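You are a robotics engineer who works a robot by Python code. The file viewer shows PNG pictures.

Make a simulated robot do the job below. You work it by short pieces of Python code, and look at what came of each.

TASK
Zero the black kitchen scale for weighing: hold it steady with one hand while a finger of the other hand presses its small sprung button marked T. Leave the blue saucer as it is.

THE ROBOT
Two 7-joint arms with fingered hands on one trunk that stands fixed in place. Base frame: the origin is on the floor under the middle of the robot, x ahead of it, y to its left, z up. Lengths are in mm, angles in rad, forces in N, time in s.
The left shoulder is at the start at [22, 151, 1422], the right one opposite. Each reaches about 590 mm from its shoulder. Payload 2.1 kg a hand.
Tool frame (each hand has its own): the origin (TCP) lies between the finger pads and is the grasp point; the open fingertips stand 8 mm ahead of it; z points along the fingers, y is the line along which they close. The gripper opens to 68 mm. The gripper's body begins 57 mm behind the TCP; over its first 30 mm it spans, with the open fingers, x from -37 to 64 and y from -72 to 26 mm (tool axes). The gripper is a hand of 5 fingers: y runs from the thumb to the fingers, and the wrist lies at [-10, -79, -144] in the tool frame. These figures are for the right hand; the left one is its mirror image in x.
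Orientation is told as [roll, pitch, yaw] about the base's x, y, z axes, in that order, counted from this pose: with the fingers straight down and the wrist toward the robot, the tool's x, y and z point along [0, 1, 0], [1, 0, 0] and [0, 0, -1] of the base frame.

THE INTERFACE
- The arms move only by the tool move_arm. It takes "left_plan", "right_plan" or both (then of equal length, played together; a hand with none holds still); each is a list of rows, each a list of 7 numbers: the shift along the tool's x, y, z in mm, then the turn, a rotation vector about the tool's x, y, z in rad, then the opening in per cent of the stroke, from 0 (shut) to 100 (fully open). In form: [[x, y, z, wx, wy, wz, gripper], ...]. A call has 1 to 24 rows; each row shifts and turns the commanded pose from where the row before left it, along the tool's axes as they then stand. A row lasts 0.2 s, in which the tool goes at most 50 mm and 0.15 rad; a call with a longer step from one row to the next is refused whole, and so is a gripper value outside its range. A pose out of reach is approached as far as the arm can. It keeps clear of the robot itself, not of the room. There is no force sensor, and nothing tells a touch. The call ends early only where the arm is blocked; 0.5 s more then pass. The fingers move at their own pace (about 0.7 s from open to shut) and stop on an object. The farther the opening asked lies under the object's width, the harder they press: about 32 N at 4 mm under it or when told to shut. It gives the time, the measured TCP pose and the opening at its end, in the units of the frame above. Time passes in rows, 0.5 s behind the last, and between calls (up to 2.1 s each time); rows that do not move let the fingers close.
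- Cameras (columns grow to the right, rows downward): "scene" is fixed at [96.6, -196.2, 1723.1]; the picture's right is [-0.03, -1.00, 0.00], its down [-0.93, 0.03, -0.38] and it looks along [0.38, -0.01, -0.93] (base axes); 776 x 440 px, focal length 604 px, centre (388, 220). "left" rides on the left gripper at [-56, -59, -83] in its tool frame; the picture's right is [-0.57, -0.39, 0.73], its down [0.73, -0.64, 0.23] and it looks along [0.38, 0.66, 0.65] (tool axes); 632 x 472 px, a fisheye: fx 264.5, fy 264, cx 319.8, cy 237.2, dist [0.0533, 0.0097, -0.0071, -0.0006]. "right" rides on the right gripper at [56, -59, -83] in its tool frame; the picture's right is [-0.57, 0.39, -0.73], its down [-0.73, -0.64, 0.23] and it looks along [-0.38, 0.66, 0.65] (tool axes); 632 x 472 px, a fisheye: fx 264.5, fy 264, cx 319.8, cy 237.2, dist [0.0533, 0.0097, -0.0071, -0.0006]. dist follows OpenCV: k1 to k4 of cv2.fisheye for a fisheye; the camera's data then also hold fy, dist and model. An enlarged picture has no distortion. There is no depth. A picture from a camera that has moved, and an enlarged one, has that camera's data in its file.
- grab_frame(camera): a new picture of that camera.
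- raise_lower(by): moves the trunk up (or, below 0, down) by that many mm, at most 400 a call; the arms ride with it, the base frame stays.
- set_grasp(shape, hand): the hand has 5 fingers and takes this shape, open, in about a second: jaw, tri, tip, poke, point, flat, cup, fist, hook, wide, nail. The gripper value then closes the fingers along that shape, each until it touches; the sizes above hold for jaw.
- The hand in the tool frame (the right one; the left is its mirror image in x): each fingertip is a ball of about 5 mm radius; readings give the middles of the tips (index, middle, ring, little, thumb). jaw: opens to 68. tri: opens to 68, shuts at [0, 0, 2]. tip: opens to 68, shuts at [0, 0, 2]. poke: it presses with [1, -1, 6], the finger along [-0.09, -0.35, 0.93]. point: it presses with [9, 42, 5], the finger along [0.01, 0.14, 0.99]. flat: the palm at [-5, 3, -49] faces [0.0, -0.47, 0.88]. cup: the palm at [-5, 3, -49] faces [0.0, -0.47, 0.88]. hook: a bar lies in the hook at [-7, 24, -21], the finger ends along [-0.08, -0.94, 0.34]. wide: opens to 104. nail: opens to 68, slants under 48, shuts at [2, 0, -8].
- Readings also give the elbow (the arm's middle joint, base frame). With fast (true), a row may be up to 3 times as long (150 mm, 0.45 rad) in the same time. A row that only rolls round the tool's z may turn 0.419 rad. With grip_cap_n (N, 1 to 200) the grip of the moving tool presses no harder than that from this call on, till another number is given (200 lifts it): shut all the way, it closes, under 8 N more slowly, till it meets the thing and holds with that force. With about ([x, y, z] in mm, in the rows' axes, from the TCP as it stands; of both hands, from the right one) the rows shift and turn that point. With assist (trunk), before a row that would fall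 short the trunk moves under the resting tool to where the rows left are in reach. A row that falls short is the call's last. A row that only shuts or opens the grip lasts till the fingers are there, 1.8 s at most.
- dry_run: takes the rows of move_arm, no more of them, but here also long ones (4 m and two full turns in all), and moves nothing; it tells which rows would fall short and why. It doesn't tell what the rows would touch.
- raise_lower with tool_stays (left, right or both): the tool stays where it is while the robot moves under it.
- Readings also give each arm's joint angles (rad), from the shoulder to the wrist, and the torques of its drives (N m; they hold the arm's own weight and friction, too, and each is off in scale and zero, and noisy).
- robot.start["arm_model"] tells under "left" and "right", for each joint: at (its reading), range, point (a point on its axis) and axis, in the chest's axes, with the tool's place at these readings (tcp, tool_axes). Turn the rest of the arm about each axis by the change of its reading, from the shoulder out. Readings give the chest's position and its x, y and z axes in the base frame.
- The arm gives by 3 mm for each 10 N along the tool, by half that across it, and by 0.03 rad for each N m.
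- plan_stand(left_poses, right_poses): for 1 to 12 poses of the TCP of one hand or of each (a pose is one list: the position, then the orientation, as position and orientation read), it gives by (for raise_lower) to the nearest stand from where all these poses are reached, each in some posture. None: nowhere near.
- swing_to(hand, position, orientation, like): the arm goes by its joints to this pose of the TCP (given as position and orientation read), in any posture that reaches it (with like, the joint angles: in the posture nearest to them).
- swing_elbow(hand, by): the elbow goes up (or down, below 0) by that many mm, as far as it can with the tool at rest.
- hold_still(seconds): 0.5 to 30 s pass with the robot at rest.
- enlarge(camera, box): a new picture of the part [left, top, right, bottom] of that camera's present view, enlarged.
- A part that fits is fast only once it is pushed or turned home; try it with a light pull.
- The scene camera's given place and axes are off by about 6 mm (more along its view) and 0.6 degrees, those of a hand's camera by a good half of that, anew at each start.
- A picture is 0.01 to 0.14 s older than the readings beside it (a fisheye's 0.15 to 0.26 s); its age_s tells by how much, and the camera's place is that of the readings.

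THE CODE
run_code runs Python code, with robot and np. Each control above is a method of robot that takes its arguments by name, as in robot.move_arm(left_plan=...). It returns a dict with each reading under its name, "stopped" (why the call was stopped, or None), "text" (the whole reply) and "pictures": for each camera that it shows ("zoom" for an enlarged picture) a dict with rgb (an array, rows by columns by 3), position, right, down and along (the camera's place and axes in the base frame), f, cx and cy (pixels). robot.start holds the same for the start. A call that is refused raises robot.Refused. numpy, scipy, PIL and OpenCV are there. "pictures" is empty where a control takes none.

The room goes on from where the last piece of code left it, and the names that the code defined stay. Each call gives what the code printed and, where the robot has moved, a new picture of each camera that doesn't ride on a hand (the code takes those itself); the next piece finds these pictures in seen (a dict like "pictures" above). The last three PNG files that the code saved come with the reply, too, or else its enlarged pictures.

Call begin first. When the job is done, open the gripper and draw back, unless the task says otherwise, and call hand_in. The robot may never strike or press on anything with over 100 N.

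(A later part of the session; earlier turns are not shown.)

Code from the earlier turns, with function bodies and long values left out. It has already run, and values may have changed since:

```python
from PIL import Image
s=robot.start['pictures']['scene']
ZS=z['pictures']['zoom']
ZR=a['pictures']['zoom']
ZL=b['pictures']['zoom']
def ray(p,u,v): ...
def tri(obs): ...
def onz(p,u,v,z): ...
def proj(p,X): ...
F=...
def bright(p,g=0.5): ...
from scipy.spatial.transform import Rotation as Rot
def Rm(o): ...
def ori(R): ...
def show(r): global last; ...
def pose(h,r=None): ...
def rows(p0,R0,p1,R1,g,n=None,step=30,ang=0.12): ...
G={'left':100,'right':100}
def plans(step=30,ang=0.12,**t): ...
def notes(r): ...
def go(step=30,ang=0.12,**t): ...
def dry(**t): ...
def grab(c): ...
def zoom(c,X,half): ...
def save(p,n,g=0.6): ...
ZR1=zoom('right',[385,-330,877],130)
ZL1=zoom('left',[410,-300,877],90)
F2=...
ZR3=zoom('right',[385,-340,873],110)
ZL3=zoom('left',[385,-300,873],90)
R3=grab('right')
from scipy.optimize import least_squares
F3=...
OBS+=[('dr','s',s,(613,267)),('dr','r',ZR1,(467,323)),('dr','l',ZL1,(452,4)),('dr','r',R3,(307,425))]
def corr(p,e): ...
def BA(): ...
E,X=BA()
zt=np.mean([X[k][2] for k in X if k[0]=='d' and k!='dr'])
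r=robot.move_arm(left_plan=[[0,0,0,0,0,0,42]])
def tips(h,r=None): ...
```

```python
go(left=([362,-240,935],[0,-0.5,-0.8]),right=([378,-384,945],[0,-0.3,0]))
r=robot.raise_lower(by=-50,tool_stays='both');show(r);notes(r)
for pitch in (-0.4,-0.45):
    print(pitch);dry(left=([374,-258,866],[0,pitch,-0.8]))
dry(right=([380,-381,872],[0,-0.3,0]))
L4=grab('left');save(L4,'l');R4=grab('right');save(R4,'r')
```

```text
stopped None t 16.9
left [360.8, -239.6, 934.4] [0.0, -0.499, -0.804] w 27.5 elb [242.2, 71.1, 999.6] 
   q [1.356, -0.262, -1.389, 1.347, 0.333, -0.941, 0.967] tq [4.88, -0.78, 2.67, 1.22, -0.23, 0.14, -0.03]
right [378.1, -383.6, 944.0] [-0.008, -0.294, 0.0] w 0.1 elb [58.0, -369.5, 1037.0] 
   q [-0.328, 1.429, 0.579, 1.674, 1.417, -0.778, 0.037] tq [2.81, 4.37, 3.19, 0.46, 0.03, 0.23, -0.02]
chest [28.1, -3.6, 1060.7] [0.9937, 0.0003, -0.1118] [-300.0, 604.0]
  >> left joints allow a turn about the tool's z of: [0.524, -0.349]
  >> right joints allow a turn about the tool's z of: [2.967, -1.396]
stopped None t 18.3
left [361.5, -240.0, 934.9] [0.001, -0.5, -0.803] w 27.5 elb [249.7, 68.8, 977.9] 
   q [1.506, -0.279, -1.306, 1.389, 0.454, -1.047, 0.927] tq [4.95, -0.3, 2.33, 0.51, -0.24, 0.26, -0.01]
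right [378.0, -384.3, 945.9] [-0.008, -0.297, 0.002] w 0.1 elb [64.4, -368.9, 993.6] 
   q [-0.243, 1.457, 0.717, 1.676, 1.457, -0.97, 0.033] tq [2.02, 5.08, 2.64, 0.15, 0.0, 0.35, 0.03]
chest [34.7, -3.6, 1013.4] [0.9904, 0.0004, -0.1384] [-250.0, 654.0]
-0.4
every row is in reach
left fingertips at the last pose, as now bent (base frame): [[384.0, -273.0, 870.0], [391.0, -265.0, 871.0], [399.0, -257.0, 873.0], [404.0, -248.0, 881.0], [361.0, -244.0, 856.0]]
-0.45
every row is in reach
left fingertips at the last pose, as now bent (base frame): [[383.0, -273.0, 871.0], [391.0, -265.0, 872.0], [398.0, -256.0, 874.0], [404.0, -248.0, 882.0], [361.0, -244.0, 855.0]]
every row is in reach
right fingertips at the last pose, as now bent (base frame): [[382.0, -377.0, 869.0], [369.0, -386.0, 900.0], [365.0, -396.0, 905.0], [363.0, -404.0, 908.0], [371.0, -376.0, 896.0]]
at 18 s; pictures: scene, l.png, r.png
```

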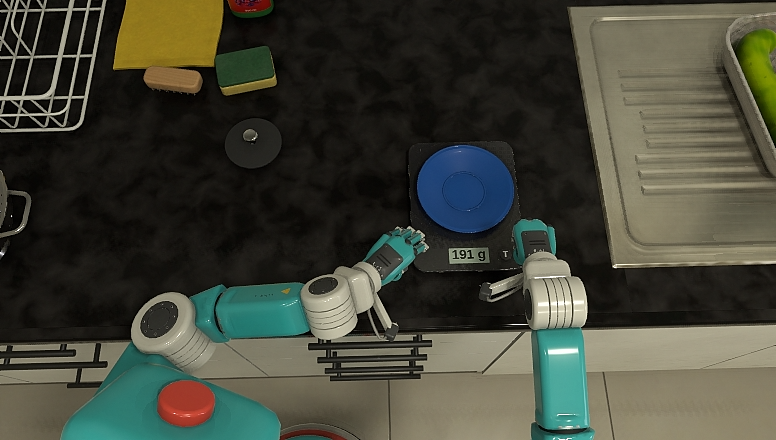

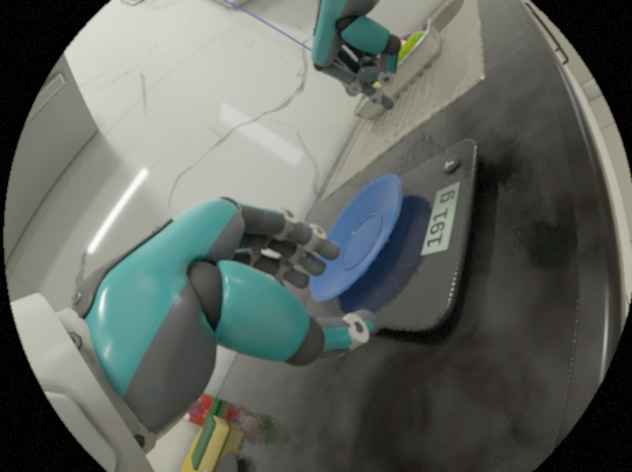

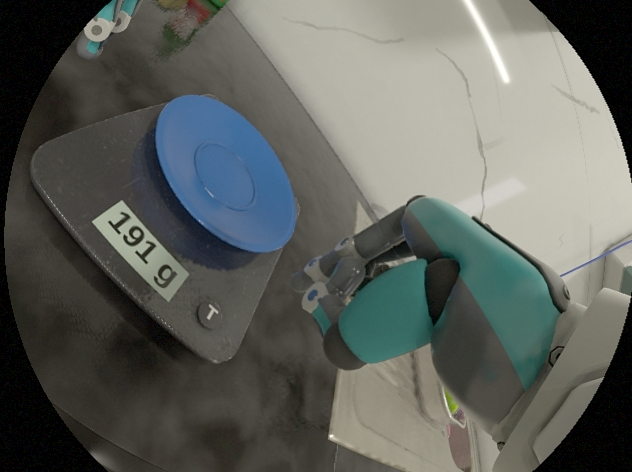

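```python
print(last['right_shape'],last['right_fingertips']);print(tips('right'));print(tips('left'))
ZR4=zoom('right',[385,-350,873],85);save(ZR4,'zr')
ZL4=zoom('left',[375,-300,873],110);save(ZL4,'zl')
ZL4b=zoom('left',tips('right')[0],50);save(ZL4b,'zl2')
```

```text
poke [[2.1, 0.2, 1.6], [-5.9, -2.7, -30.8], [-15.7, -5.9, -36.2], [-24.7, -6.1, -41.3], [4.2, -3.0, -27.1]]
[[ 378.66 -382.21  944.41]
 [ 366.4  -389.98  974.61]
 [ 361.76 -399.74  978.91]
 [ 360.07 -408.7   983.79]
 [ 367.2  -379.9   970.9 ]]
[[ 371.23 -255.55  941.05]
 [ 379.13 -247.75  943.16]
 [ 385.83 -239.72  943.13]
 [ 392.04 -230.32  951.38]
 [ 350.03 -226.96  923.48]]
at 18 s; pictures: zr.png, zl.png, zl2.png
```

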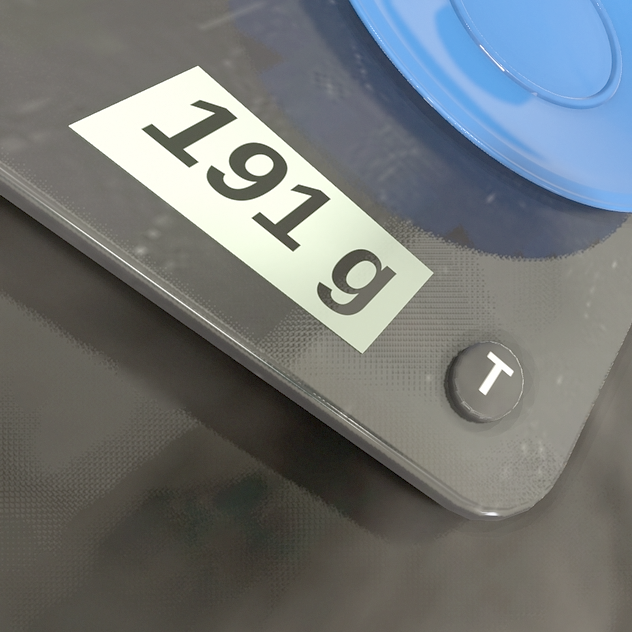

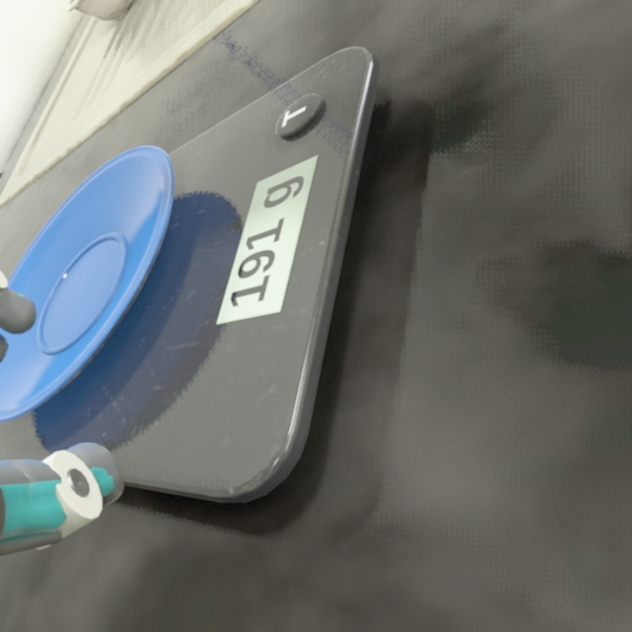

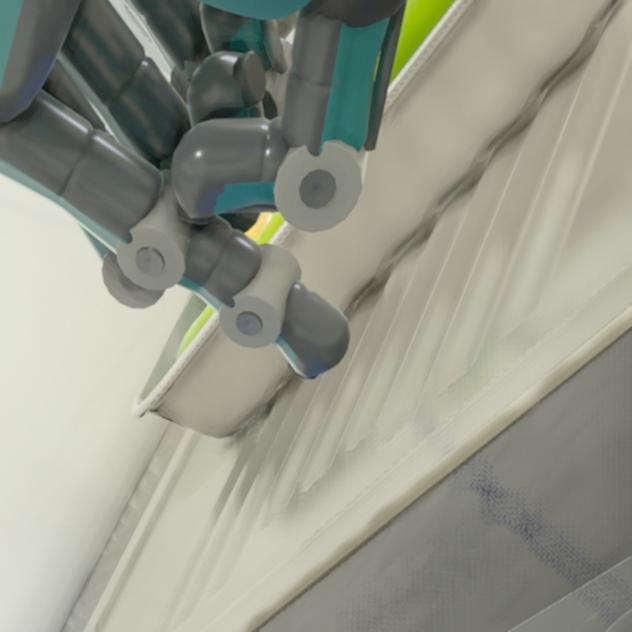

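```python
F4={'T':[(490,379),(299,114)],'dTL':[(197,66),(217,324)],'dTR':[(435,273),(258,182)],'dBR':[(362,353),(318,155)],'dBL':[(68,126),(280,312)]}
for k in F4:
    for p,c,uv in zip((ZR4,ZL4),'rl',F4[k]): OBS.append((k,c,p,uv))
E,X=BA()
print(proj(corr(ZL4b,E['l']),tips('right')[0]),proj(ZL4b,tips('right')[0]))
zt=np.mean([X[k][2] for k in X if k[0]=='d' and k!='dr'])
for uv in [(130,483),(225,493),(255,482),(280,458),(294,425),(340,230),(370,65)]: print(uv,onz(corr(ZL4,E['l']),*uv,zt))
go(step=15,left=([371,-254.5,888],[0,-0.4,-0.8]))
print(tips('left'))
ZL5=zoom('left',[375,-275,873],130);save(ZL5,'zl')
ZR5=zoom('right',[375,-260,875],60);save(ZR5,'zr')
```

```text
rms 0.3674862999748766
s [ 1.14  2.56 -1.59] [ 0.63 -0.44 -1.85]
r [-2.82  2.08  0.87] [-0.26  2.51  2.39]
l [ 0.83 -1.31  0.84] [-2.71  1.74  2.39]
T [ 383.07 -382.78  870.75]
dBL [ 372.02 -298.71  867.82]
dBR [ 371.44 -358.19  868.71]
dTL [ 395.73 -298.63  868.19]
dTR [ 395.45 -358.23  868.78]
dr [ 365.81 -548.3   851.37]
[310.05 341.02] [286.62 360.62]
(130, 483) [ 413.75 -243.52  868.37]
(225, 493) [ 375.23 -244.95  868.37]
(255, 482) [ 366.87 -248.73  868.37]
(280, 458) [ 361.29 -255.26  868.37]
(294, 425) [ 359.34 -263.82  868.37]
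(340, 230) [ 357.61 -322.65  868.37]
(370, 65) [ 358.92 -391.35  868.37]
stopped None t 19.4
left [369.0, -253.7, 887.5] [-0.001, -0.397, -0.8] w 27.5 elb [243.2, 50.7, 978.6] 
   q [1.55, -0.374, -1.466, 1.129, 0.585, -0.892, 0.948] tq [5.0, -0.71, 2.36, 0.76, -0.23, 0.19, -0.02]
right [378.1, -383.8, 945.8] [-0.007, -0.295, 0.0] w 0.1 elb [64.8, -367.0, 994.9] 
   q [-0.237, 1.461, 0.724, 1.677, 1.459, -0.983, 0.037] tq [2.49, 4.56, 2.9, 0.53, -0.05, 0.3, 0.06]
chest [35.4, -3.2, 1010.7] [0.9901, 0.0005, -0.1404] [-250.0, 654.0]
  >> left joints allow a turn about the tool's z of: [0.349, 0.0]
[[ 379.15 -269.61  891.78]
 [ 387.18 -261.94  893.87]
 [ 393.87 -253.9   893.94]
 [ 400.66 -245.1   902.37]
 [ 356.73 -239.92  877.93]]
at 19 s; pictures: scene, zl.png, zr.png
```

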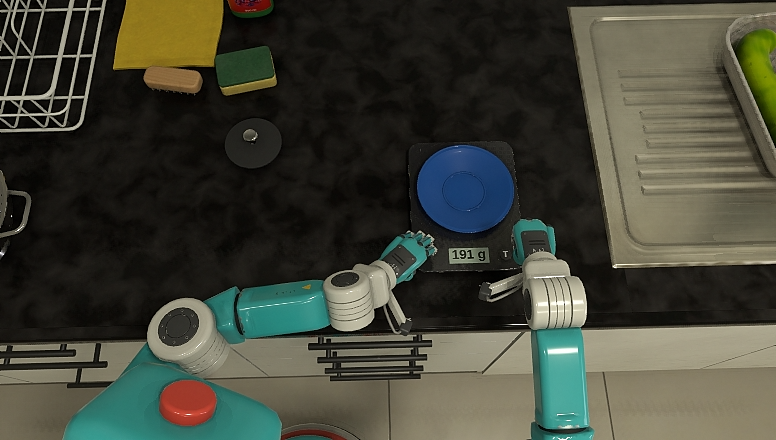

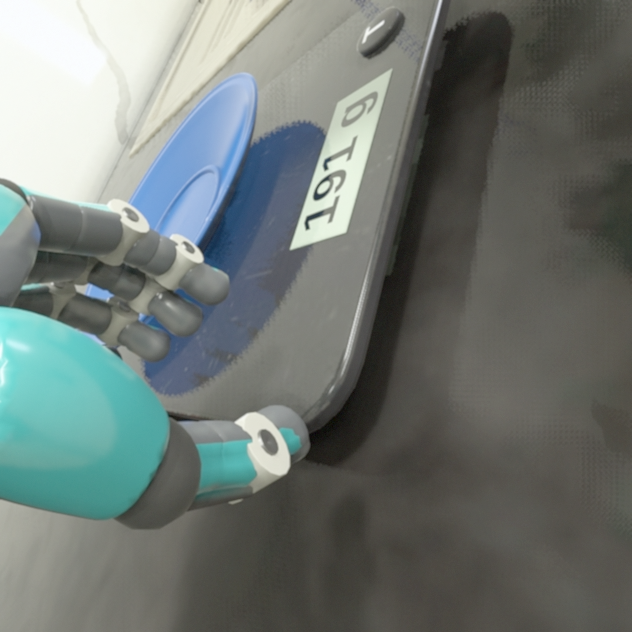

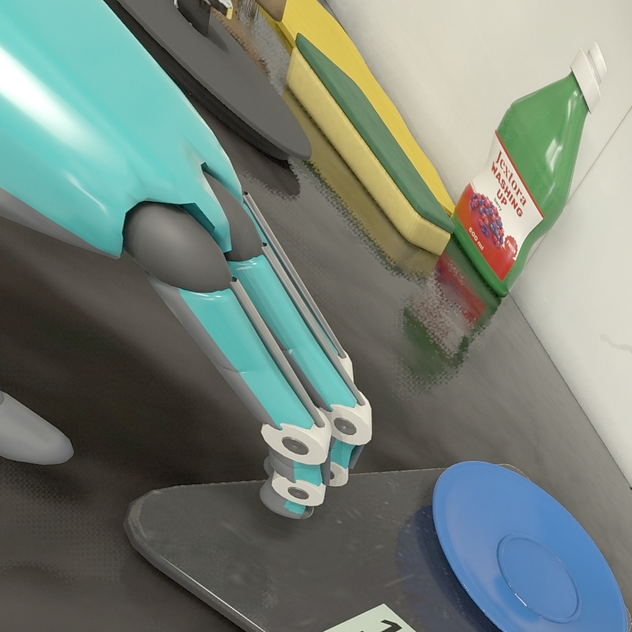

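```python
def shift(h,d,n=1,wait=0,**kw):
    p,R=pose(h);v=R.T@np.array(d,float)/n
    r=robot.move_arm(**{h+'_plan':[[*map(float,v),0,0,0,G[h]]]*n+[[0,0,0,0,0,0,G[h]]]*wait},**kw)
    global last;last=r
    print(r['clock'],r['stopped'],r[h+'_position'],r[h+'_orientation'],r[h+'_gripper_width'],'tq',r[h+'_joint torques'])
    print('     tips',np.round(tips(h)[[0,1,2,4]],1).tolist())
    return r
def disp():
    return robot.enlarge(camera='scene',box=[400,220,530,290])['pictures']['zoom']
shift('left',[1.5,-1.5,-11],n=3,wait=1)
shift('left',[0,0,-3],wait=1)
ZL6=zoom('left',[375,-275,873],110);save(ZL6,'zl')
ZR6=zoom('right',[372,-260,872],45);save(ZR6,'zr')
```

```text
20.3 None [371.9, -256.4, 877.0] [-0.001, -0.399, -0.8] 27.5 tq [5.03, -0.93, 2.41, 0.42, -0.16, 0.2, -0.05]
     tips [[382.0, -272.3, 881.3], [390.1, -264.6, 883.4], [396.8, -256.6, 883.5], [359.6, -242.6, 867.4]]
20.8 None [371.4, -255.5, 873.5] [-0.001, -0.399, -0.8] 27.5 tq [5.12, -0.44, 2.28, 0.41, -0.16, 0.19, 0.01]
     tips [[381.5, -271.4, 877.8], [389.6, -263.7, 879.9], [396.3, -255.7, 880.0], [359.1, -241.7, 863.9]]
at 21 s; pictures: scene, zl.png, zr.png
```

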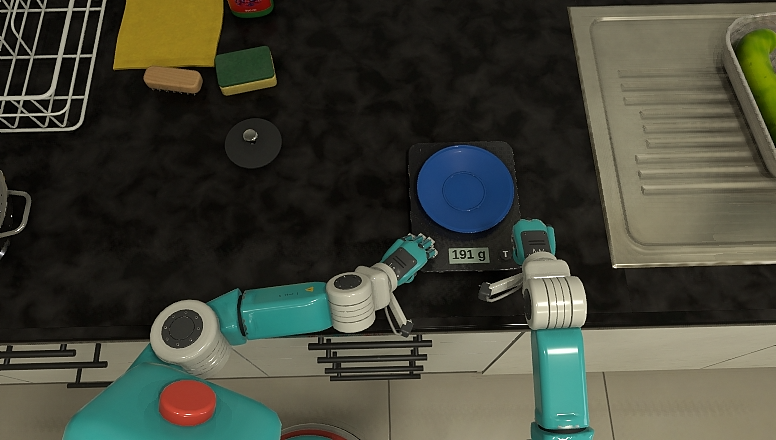

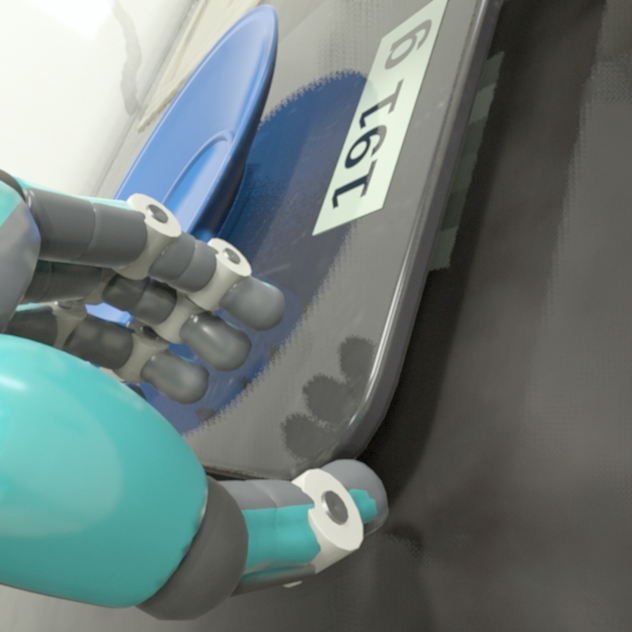

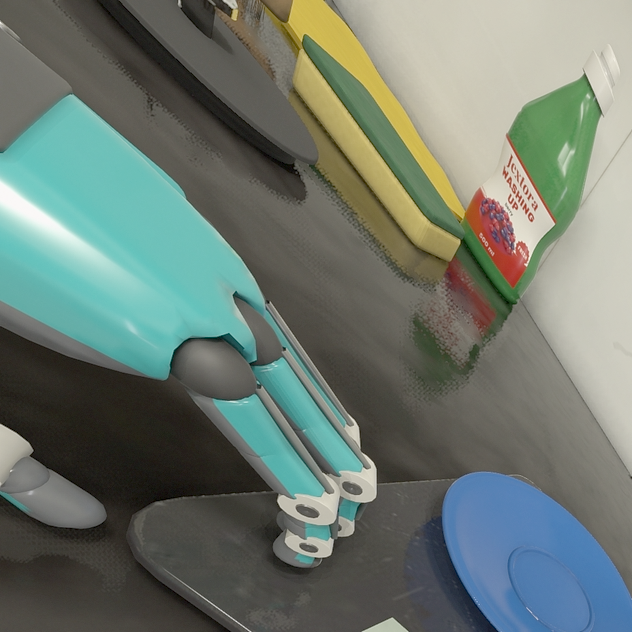

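```python
ims=[]
for i in range(3):
    shift('left',[0.5,-0.5,-2],wait=1)
    p=zoom('left',[375,-275,873],110);ims.append(bright(p,0.6))
Image.fromarray(np.hstack(ims)).save('zl.png')
ZR6=zoom('right',[372,-260,872],45);save(ZR6,'zr')
```

```text
21.4 None [372.8, -255.9, 871.2] [-0.001, -0.399, -0.8] 27.5 tq [5.15, -1.1, 2.31, 0.37, -0.13, 0.18, -0.03]
     tips [[382.9, -271.8, 875.5], [391.0, -264.1, 877.6], [397.7, -256.1, 877.7], [360.5, -242.1, 861.6]]
21.9 None [373.7, -255.3, 869.7] [-0.001, -0.397, -0.8] 27.5 tq [5.1, -1.21, 2.23, 0.37, -0.13, 0.23, -0.04]
     tips [[383.8, -271.2, 874.0], [391.9, -263.5, 876.1], [398.6, -255.5, 876.1], [361.4, -241.5, 860.1]]
22.4 None [373.4, -257.1, 868.3] [-0.002, -0.399, -0.802] 27.5 tq [5.02, -0.56, 2.19, 0.85, -0.13, 0.09, 0.03]
     tips [[383.5, -273.0, 872.6], [391.6, -265.4, 874.7], [398.3, -257.3, 874.8], [361.2, -243.3, 858.7]]
at 22 s; pictures: scene, zl.png, zr.png
```

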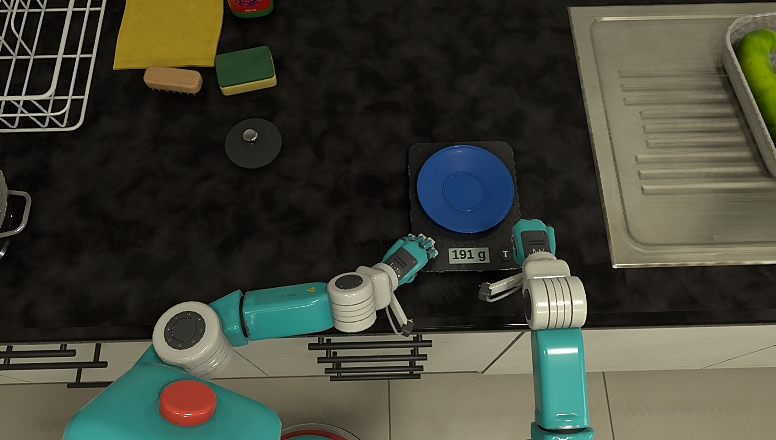

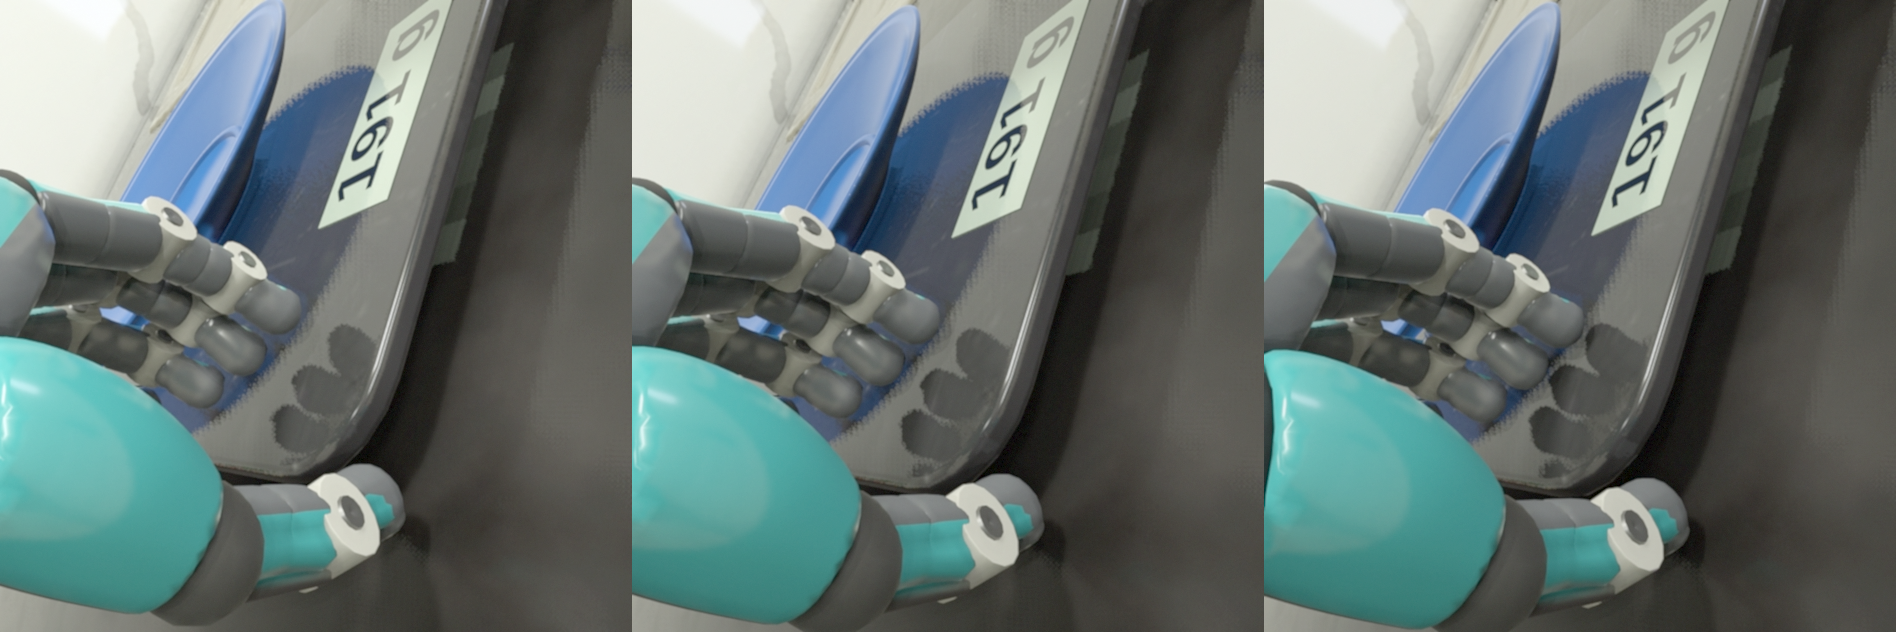

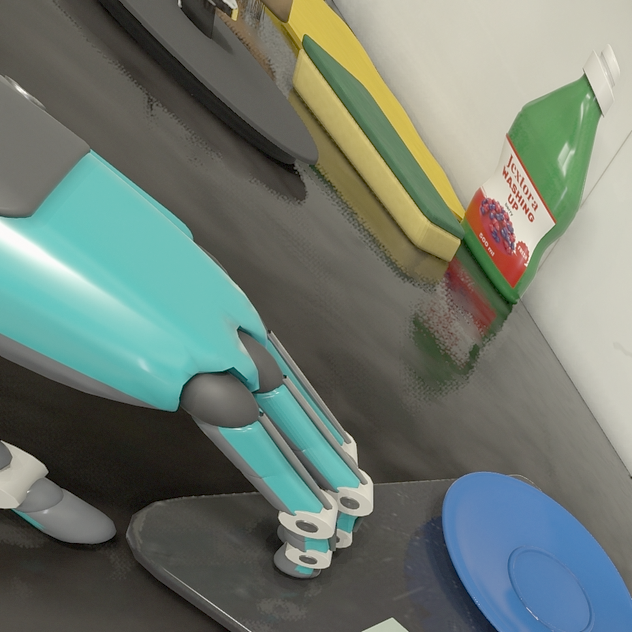

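```python
ims=[]
G['left']=34
shift('left',[0,0,0],wait=2,grip_cap_n=6);print(last['left_fingertips'])
p=zoom('left',[375,-275,873],110);ims.append(bright(p,0.6))
for i in range(2):
    shift('left',[0,0,-1.5],wait=1);print(last['left_fingertips'])
    p=zoom('left',[375,-275,873],110);ims.append(bright(p,0.6))
Image.fromarray(np.hstack(ims)).save('zl.png')
ZR6=zoom('right',[372,-260,872],45);save(ZR6,'zr')
```

```text
23.8 None [373.5, -256.3, 869.0] [0.0, -0.402, -0.8] 23.1 tq [4.62, -0.83, 1.62, 0.0, -0.02, -0.02, -0.02]
     tips [[380.9, -270.0, 873.6], [389.0, -262.9, 874.0], [393.6, -251.2, 873.4], [363.8, -246.3, 860.8]]
[[-4.2, 15.6, 1.6], [6.5, 16.2, 1.5], [18.0, 11.2, 0.0], [28.4, 13.7, -8.0], [0.0, -16.0, 2.1]]
24.7 None [373.5, -256.3, 869.2] [-0.002, -0.404, -0.802] 21.8 tq [3.42, -0.02, 0.82, 0.27, 0.33, -0.32, -0.01]
     tips [[380.0, -269.1, 872.8], [388.9, -262.9, 874.2], [393.6, -251.2, 873.6], [363.8, -246.3, 861.0]]
[[-4.2, 14.0, 2.1], [6.5, 16.2, 1.5], [18.0, 11.2, 0.0], [27.4, 12.2, -8.2], [0.0, -16.0, 2.1]]
25.3 None [371.7, -255.2, 868.8] [-0.004, -0.409, -0.801] 19.9 tq [1.32, -0.61, -0.5, -0.61, 0.6, -0.57, -0.09]
     tips [[379.8, -268.7, 871.6], [387.1, -261.8, 873.8], [391.8, -250.1, 873.2], [362.1, -245.3, 860.5]]
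[[-3.6, 15.2, 3.5], [6.5, 16.2, 1.5], [18.0, 11.2, 0.0], [27.4, 12.2, -8.2], [0.0, -16.0, 2.1]]
at 25 s; pictures: scene, zl.png, zr.png
```

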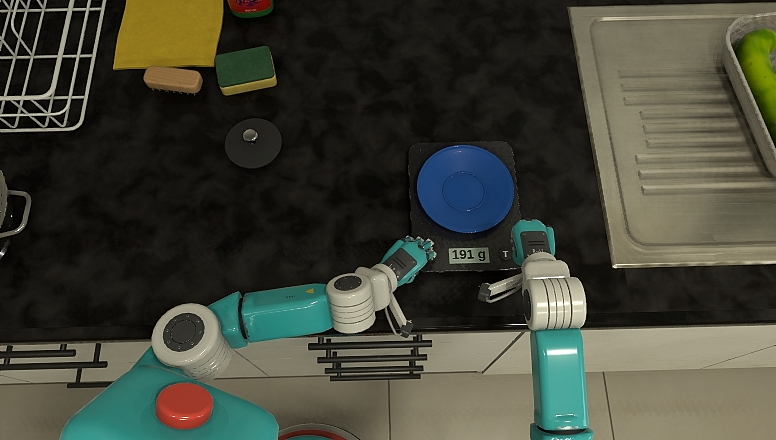

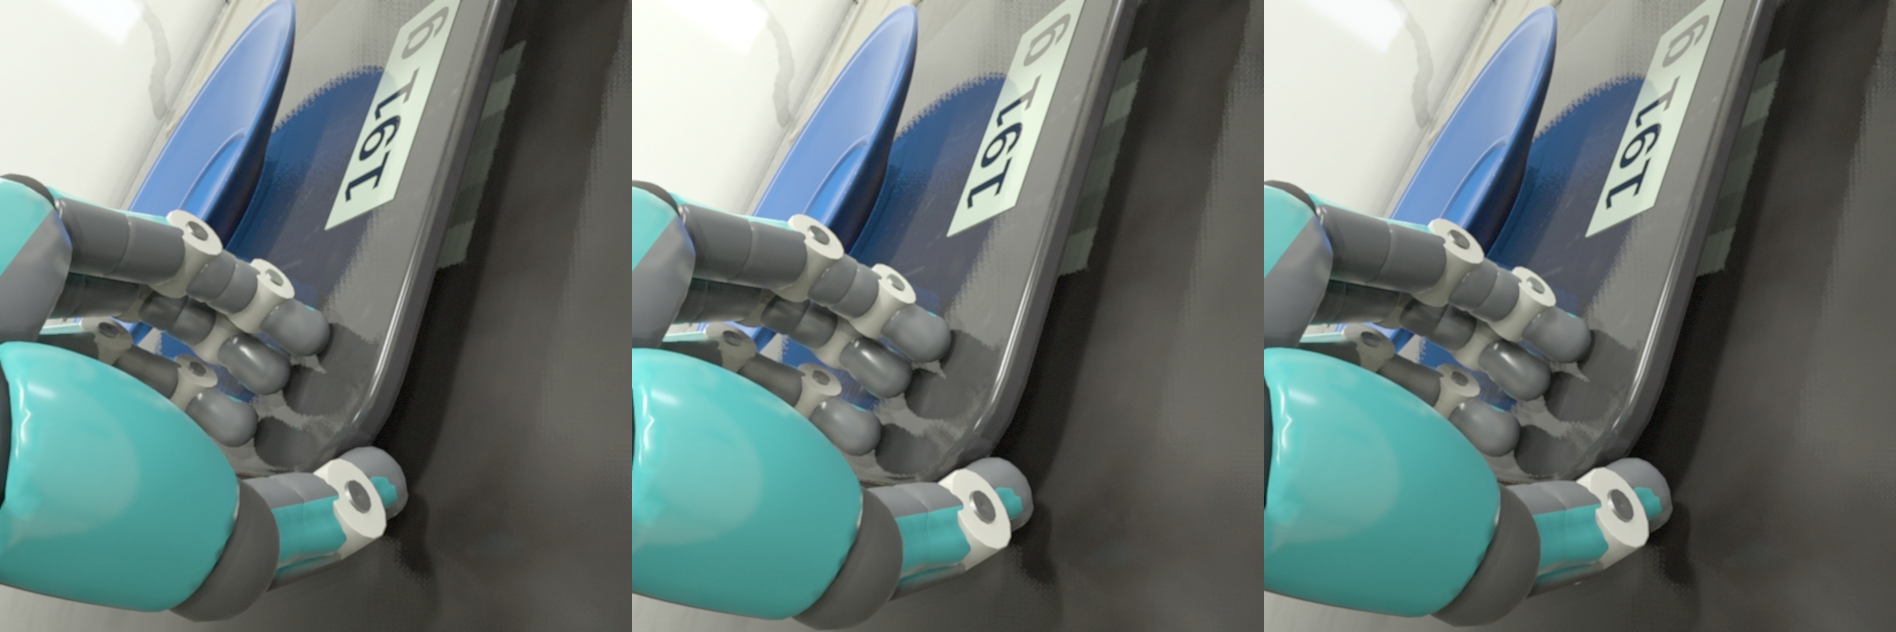

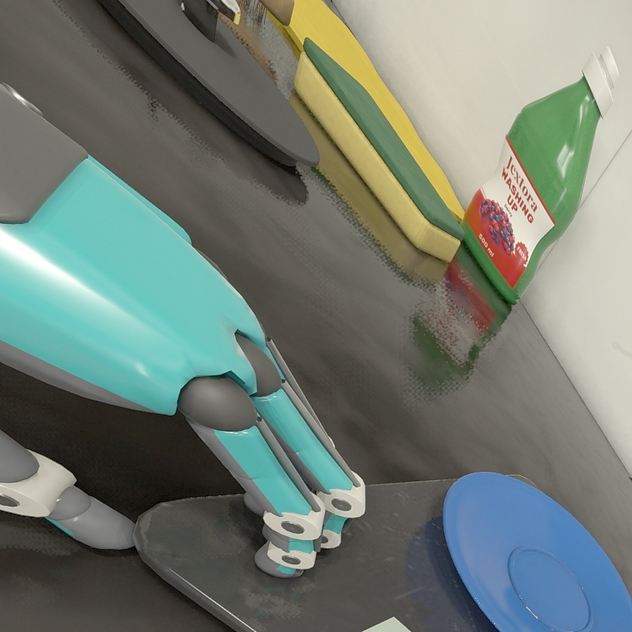

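```python
t=tips('right')[0];print(t)
d=np.array([383,-382.8,889])-t
shift('right',d,n=5,wait=2)
show(last)
ZR7=zoom('right',[383,-382,878],55);save(ZR7,'zr')
ZL7=zoom('left',[383,-382,878],35);save(ZL7,'zl')
print(proj(corr(ZR7,E['r']),X['T']),proj(corr(ZR7,E['r']),tips('right')[0]))
print(proj(corr(ZL7,E['l']),X['T']),proj(corr(ZL7,E['l']),tips('right')[0]))
```

```text
[ 378.06 -379.71  944.61]
27.4 None [383.6, -386.7, 889.0] [-0.007, -0.295, 0.002] 0.1 tq [2.88, 5.1, 2.84, 0.18, 0.04, 0.33, 0.0]
     tips [[384.3, -384.6, 887.5], [372.1, -392.4, 917.7], [367.4, -402.2, 922.0], [372.9, -382.3, 914.0]]
stopped None t 27.4
left [371.8, -255.3, 868.8] [-0.004, -0.41, -0.801] w 19.8 elb [237.6, 42.5, 973.1] 
   q [1.52, -0.398, -1.532, 1.058, 0.557, -0.812, 0.984] tq [1.62, 0.0, -0.36, -0.06, 0.57, -0.66, -0.06]
right [383.6, -386.7, 889.0] [-0.007, -0.295, 0.002] w 0.1 elb [64.1, -367.3, 985.7] 
   q [-0.298, 1.443, 0.545, 1.639, 1.452, -0.742, 0.002] tq [2.88, 5.1, 2.84, 0.18, 0.04, 0.33, 0.0]
chest [32.0, -0.3, 1011.0] [0.9904, 0.0002, -0.1383] [-250.0, 654.0]
[273.4  300.21] [445.3  240.15]
[395.68 364.11] [257.36 240.66]
at 27 s; pictures: scene, zr.png, zl.png
```

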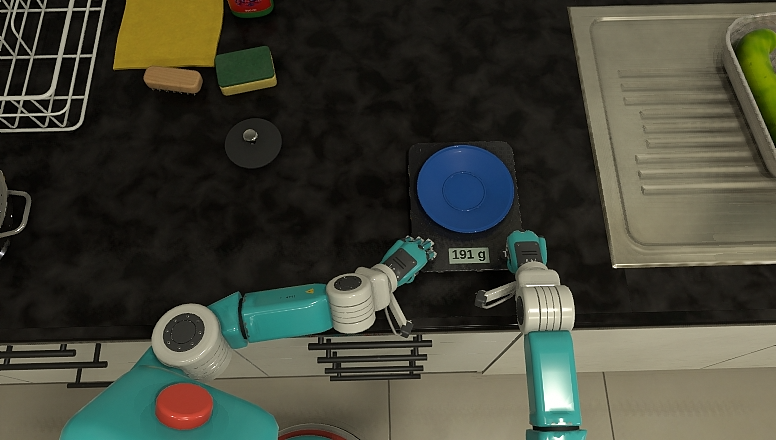

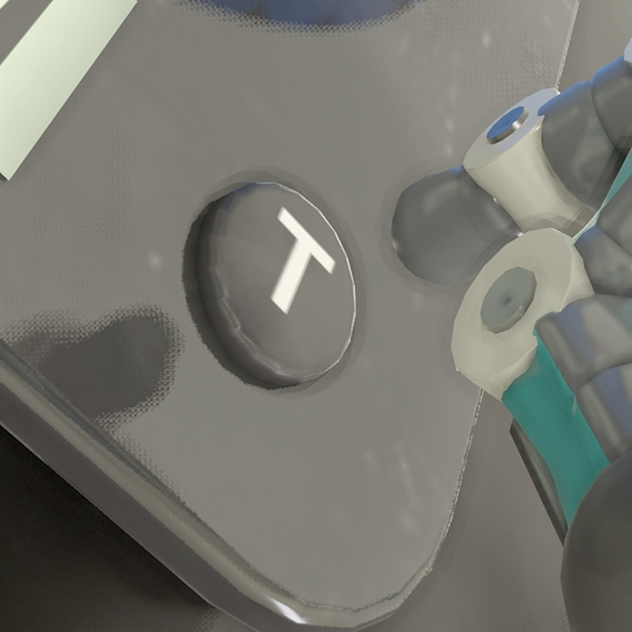

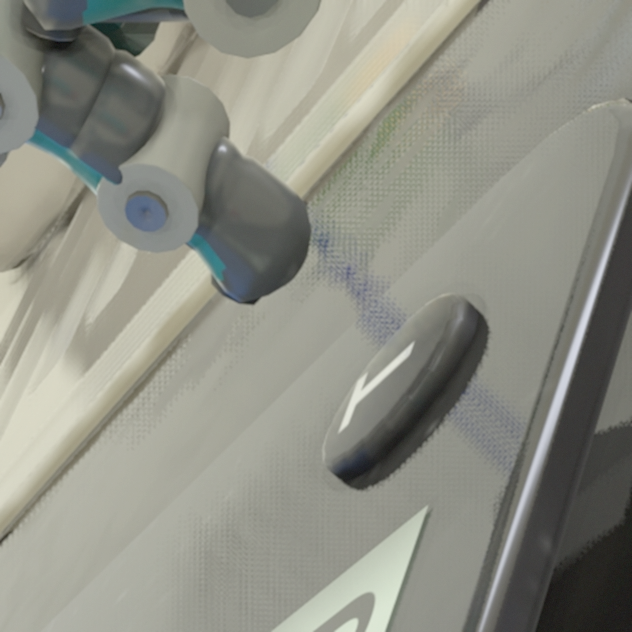

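```python
cr,cl=corr(ZR7,E['r']),corr(ZL7,E['l'])
B,e=tri([(cr,288,278),(cl,395,380)]);Tp,e2=tri([(cr,445,228),(cl,255,243)])
print(B,e,Tp,e2,B-Tp)
d=B-Tp; d[2]=-5
shift('right',d,n=2,wait=2)
ZR8=zoom('right',[383,-382,875],55);save(ZR8,'zr')
ZL8=zoom('left',[383,-382,875],35);save(ZL8,'zl')
```

```text
[ 386.02 -383.95  869.66] [0.9, 0.9] [ 384.32 -383.84  887.88] [0.3, 0.3] [  1.7   -0.12 -18.21]
28.3 None [386.1, -385.3, 885.2] [-0.007, -0.295, 0.002] 0.1 tq [2.51, 4.74, 3.09, 0.34, -0.01, 0.24, 0.03]
     tips [[386.8, -383.2, 883.7], [374.6, -391.0, 913.9], [369.9, -400.8, 918.2], [375.4, -380.9, 910.2]]
at 28 s; pictures: scene, zr.png, zl.png
```

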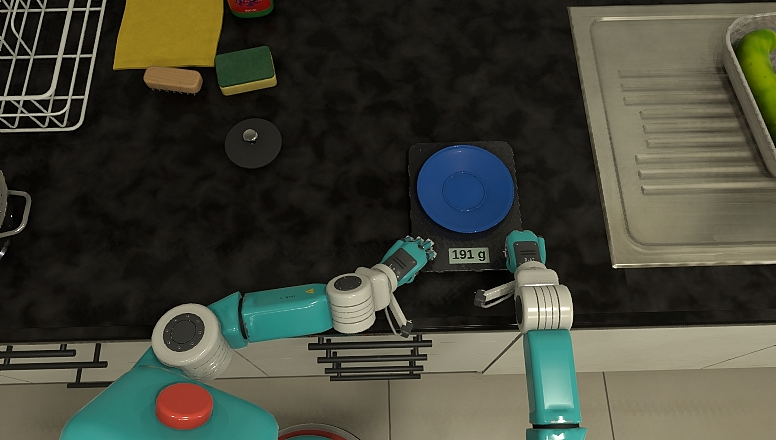

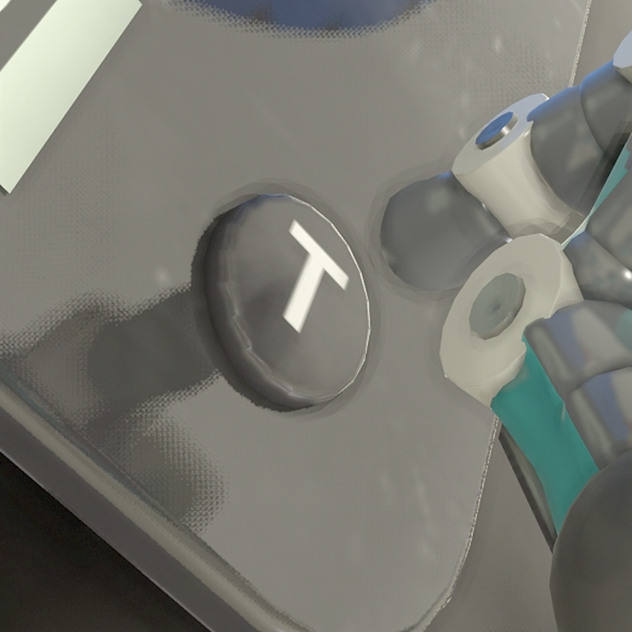

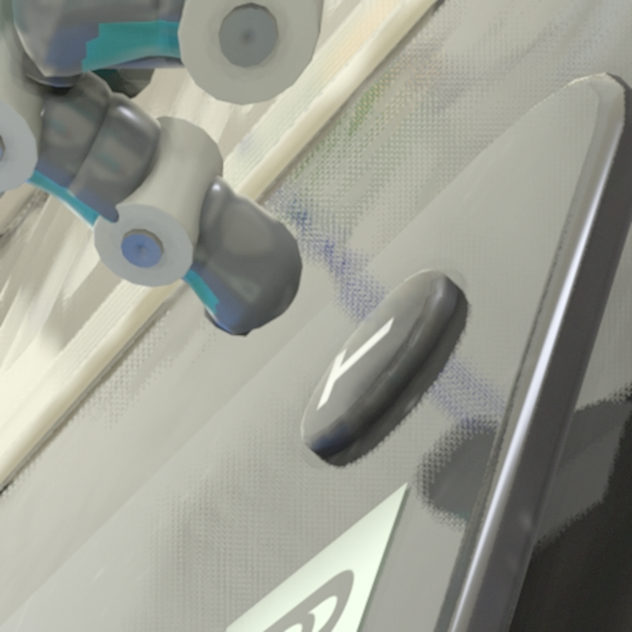

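```python
ims=[]
def look():
    p=robot.enlarge(camera='left',box=BOX)['pictures']['zoom'];return bright(p,0.6)
p=grab('left');u,v=proj(p,[383,-360,872]);BOX=[int(u-50),int(v-45),int(u+50),int(v+55)]
shift('right',[-0.5,-0.5,-7],n=3,wait=1);ims.append(look())
for i in range(2):
    shift('right',[0,0,-2],wait=1);ims.append(look());print('   left',last['left_position'],last['left_joint torques'])
Image.fromarray(np.hstack(ims)).save('zl.png')
```

```text
29.2 None [386.3, -386.0, 877.1] [-0.007, -0.295, 0.002] 0.1 tq [2.9, 5.3, 2.76, 0.13, 0.02, 0.36, 0.0]
     tips [[387.0, -383.9, 875.6], [374.8, -391.7, 905.8], [370.1, -401.5, 910.1], [375.6, -381.6, 902.1]]
30.1 None [386.4, -386.8, 875.8] [-0.007, -0.295, 0.002] 0.1 tq [2.19, 4.41, 2.64, 0.31, 0.02, 0.1, 0.0]
     tips [[387.1, -384.7, 874.3], [374.9, -392.5, 904.5], [370.2, -402.3, 908.8], [375.7, -382.4, 900.8]]
   left [371.8, -255.3, 868.8] [1.67, -0.14, -0.39, -0.29, 0.61, -0.59, -0.09]
30.7 None [385.5, -386.1, 874.5] [-0.007, -0.295, 0.002] 0.1 tq [1.78, 4.91, 2.26, 0.09, 0.01, 0.08, 0.0]
     tips [[386.2, -384.0, 873.0], [374.0, -391.8, 903.2], [369.3, -401.6, 907.5], [374.8, -381.7, 899.5]]
   left [371.8, -255.3, 868.8] [1.64, -0.58, -0.38, -0.54, 0.67, -0.6, -0.11]
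at 31 s; pictures: scene, zl.png
```

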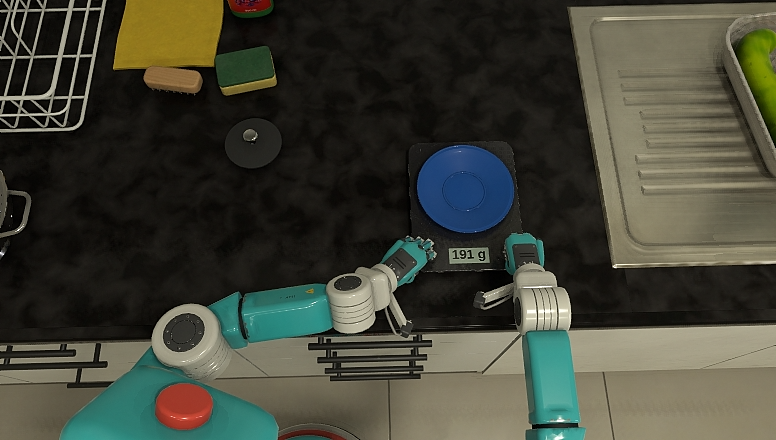

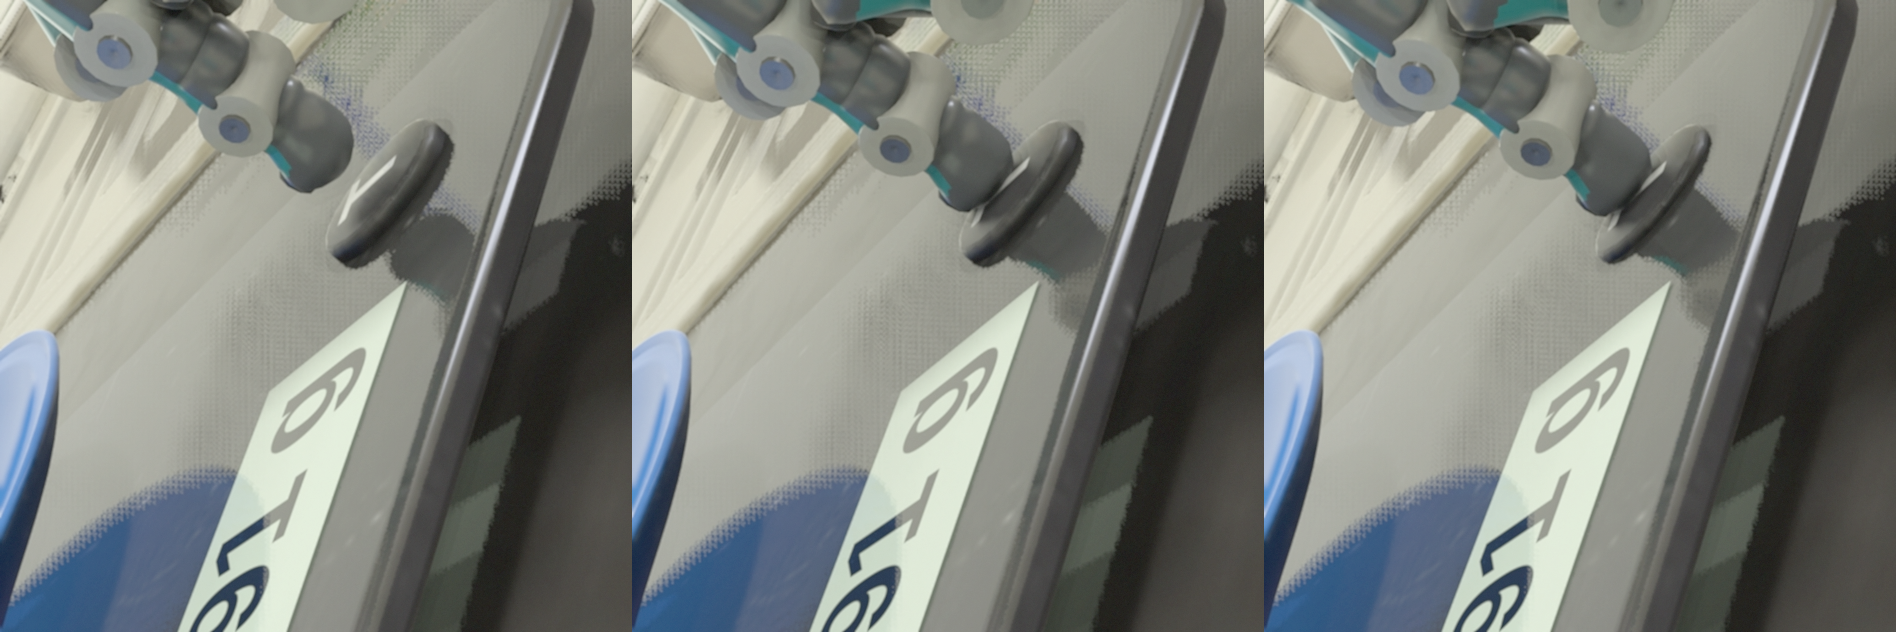

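```python
ims=[]
shift('right',[0,0,-2],wait=1);ims.append(look());print('   left',last['left_position'],last['left_joint torques'])
r=robot.hold_still(seconds=0.5);show(r);ims.append(look())
Image.fromarray(np.hstack(ims)).save('zl.png')
```

```text
31.2 None [386.1, -386.5, 874.4] [-0.008, -0.299, 0.002] 0.1 tq [0.53, 4.25, 0.86, 0.11, 0.09, -0.26, -0.04]
     tips [[386.8, -384.4, 872.9], [374.4, -392.2, 903.1], [369.8, -401.9, 907.4], [375.3, -382.1, 899.4]]
   left [371.7, -255.2, 868.8] [1.5, -0.72, -0.33, -0.46, 0.72, -0.53, -0.12]
stopped None t 31.7
left [371.7, -255.2, 868.8] [-0.002, -0.41, -0.801] w 19.6 elb [237.6, 42.5, 973.1] 
   q [1.52, -0.4, -1.532, 1.052, 0.559, -0.808, 0.981] tq [1.69, -0.37, -0.38, -0.47, 0.65, -0.61, -0.1]
right [386.1, -386.5, 874.4] [-0.008, -0.299, 0.0] w 0.1 elb [67.2, -366.3, 985.0] 
   q [-0.316, 1.459, 0.475, 1.623, 1.463, -0.651, 0.002] tq [0.66, 4.23, 0.95, 0.27, 0.03, -0.33, -0.02]
chest [31.4, -0.1, 1010.4] [0.9905, 0.0001, -0.1374] [-250.0, 654.0]
at 32 s; pictures: scene, zl.png
```

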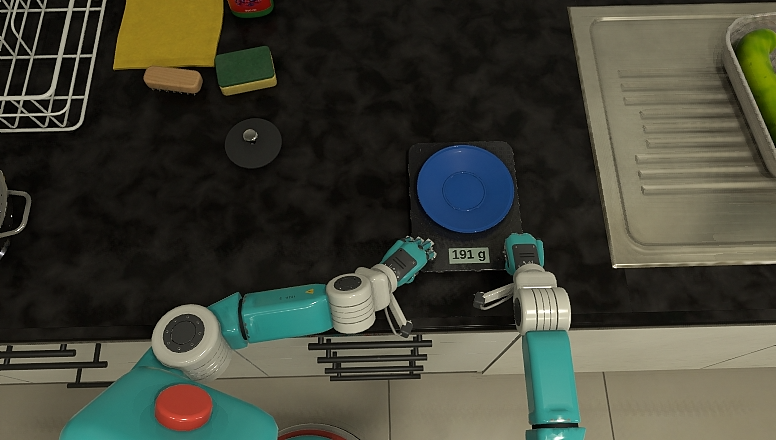

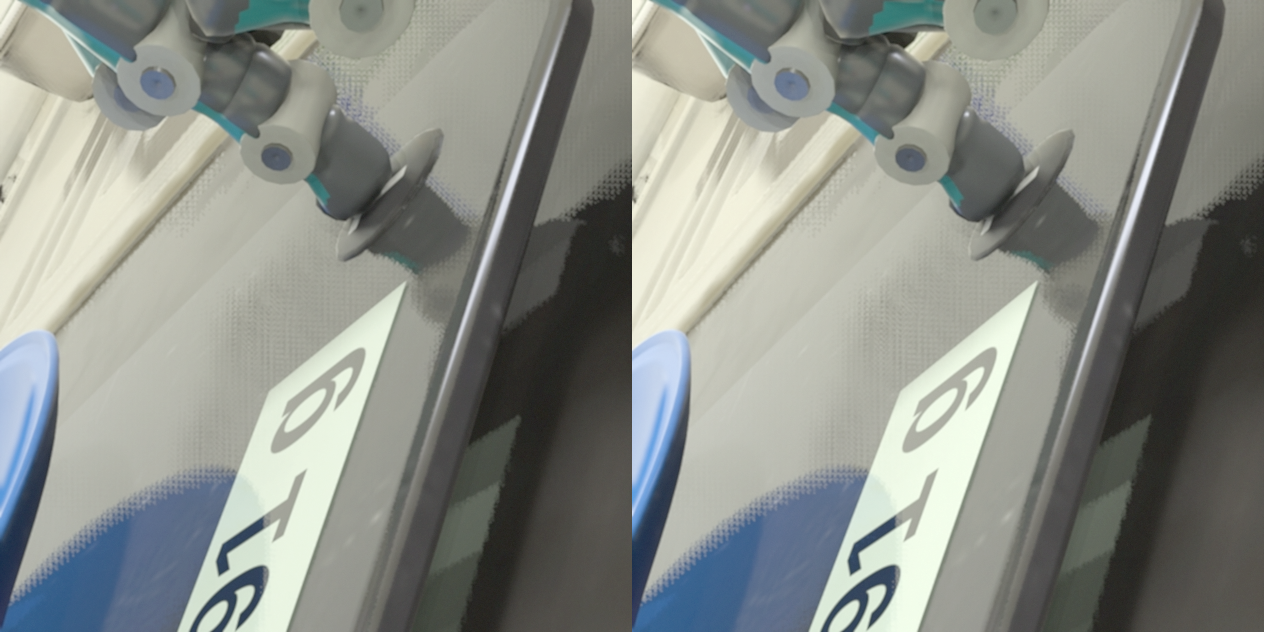

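```python
ims=[]
shift('right',[0,0,16],n=3,wait=1);ims.append(look())
r=robot.hold_still(seconds=1.0);show(r);ims.append(look())
Image.fromarray(np.hstack(ims)).save('zl.png')
save(disp(),'z',0.8)
```

```text
32.7 None [386.4, -386.5, 888.4] [-0.007, -0.294, 0.002] 0.1 tq [2.88, 5.2, 3.19, 0.26, -0.03, 0.22, 0.02]
     tips [[385.6, -384.0, 886.6], [374.9, -392.2, 917.1], [370.3, -402.0, 921.4], [375.7, -382.1, 913.4]]
stopped None t 33.7
left [371.8, -255.3, 868.9] [-0.002, -0.41, -0.801] w 19.3 elb [237.6, 42.5, 973.1] 
   q [1.522, -0.398, -1.532, 1.058, 0.557, -0.812, 0.984] tq [1.67, -0.2, -0.39, -0.29, 0.66, -0.57, -0.07]
right [386.4, -386.6, 888.5] [-0.007, -0.294, 0.002] w 0.1 elb [66.1, -366.8, 989.2] 
   q [-0.291, 1.457, 0.518, 1.627, 1.464, -0.721, 0.0] tq [2.54, 4.93, 3.0, 0.3, 0.01, 0.28, 0.03]
chest [33.1, -2.2, 1010.7] [0.9904, 0.0002, -0.1383] [-250.0, 654.0]
at 34 s; pictures: scene, zl.png, z.png
```

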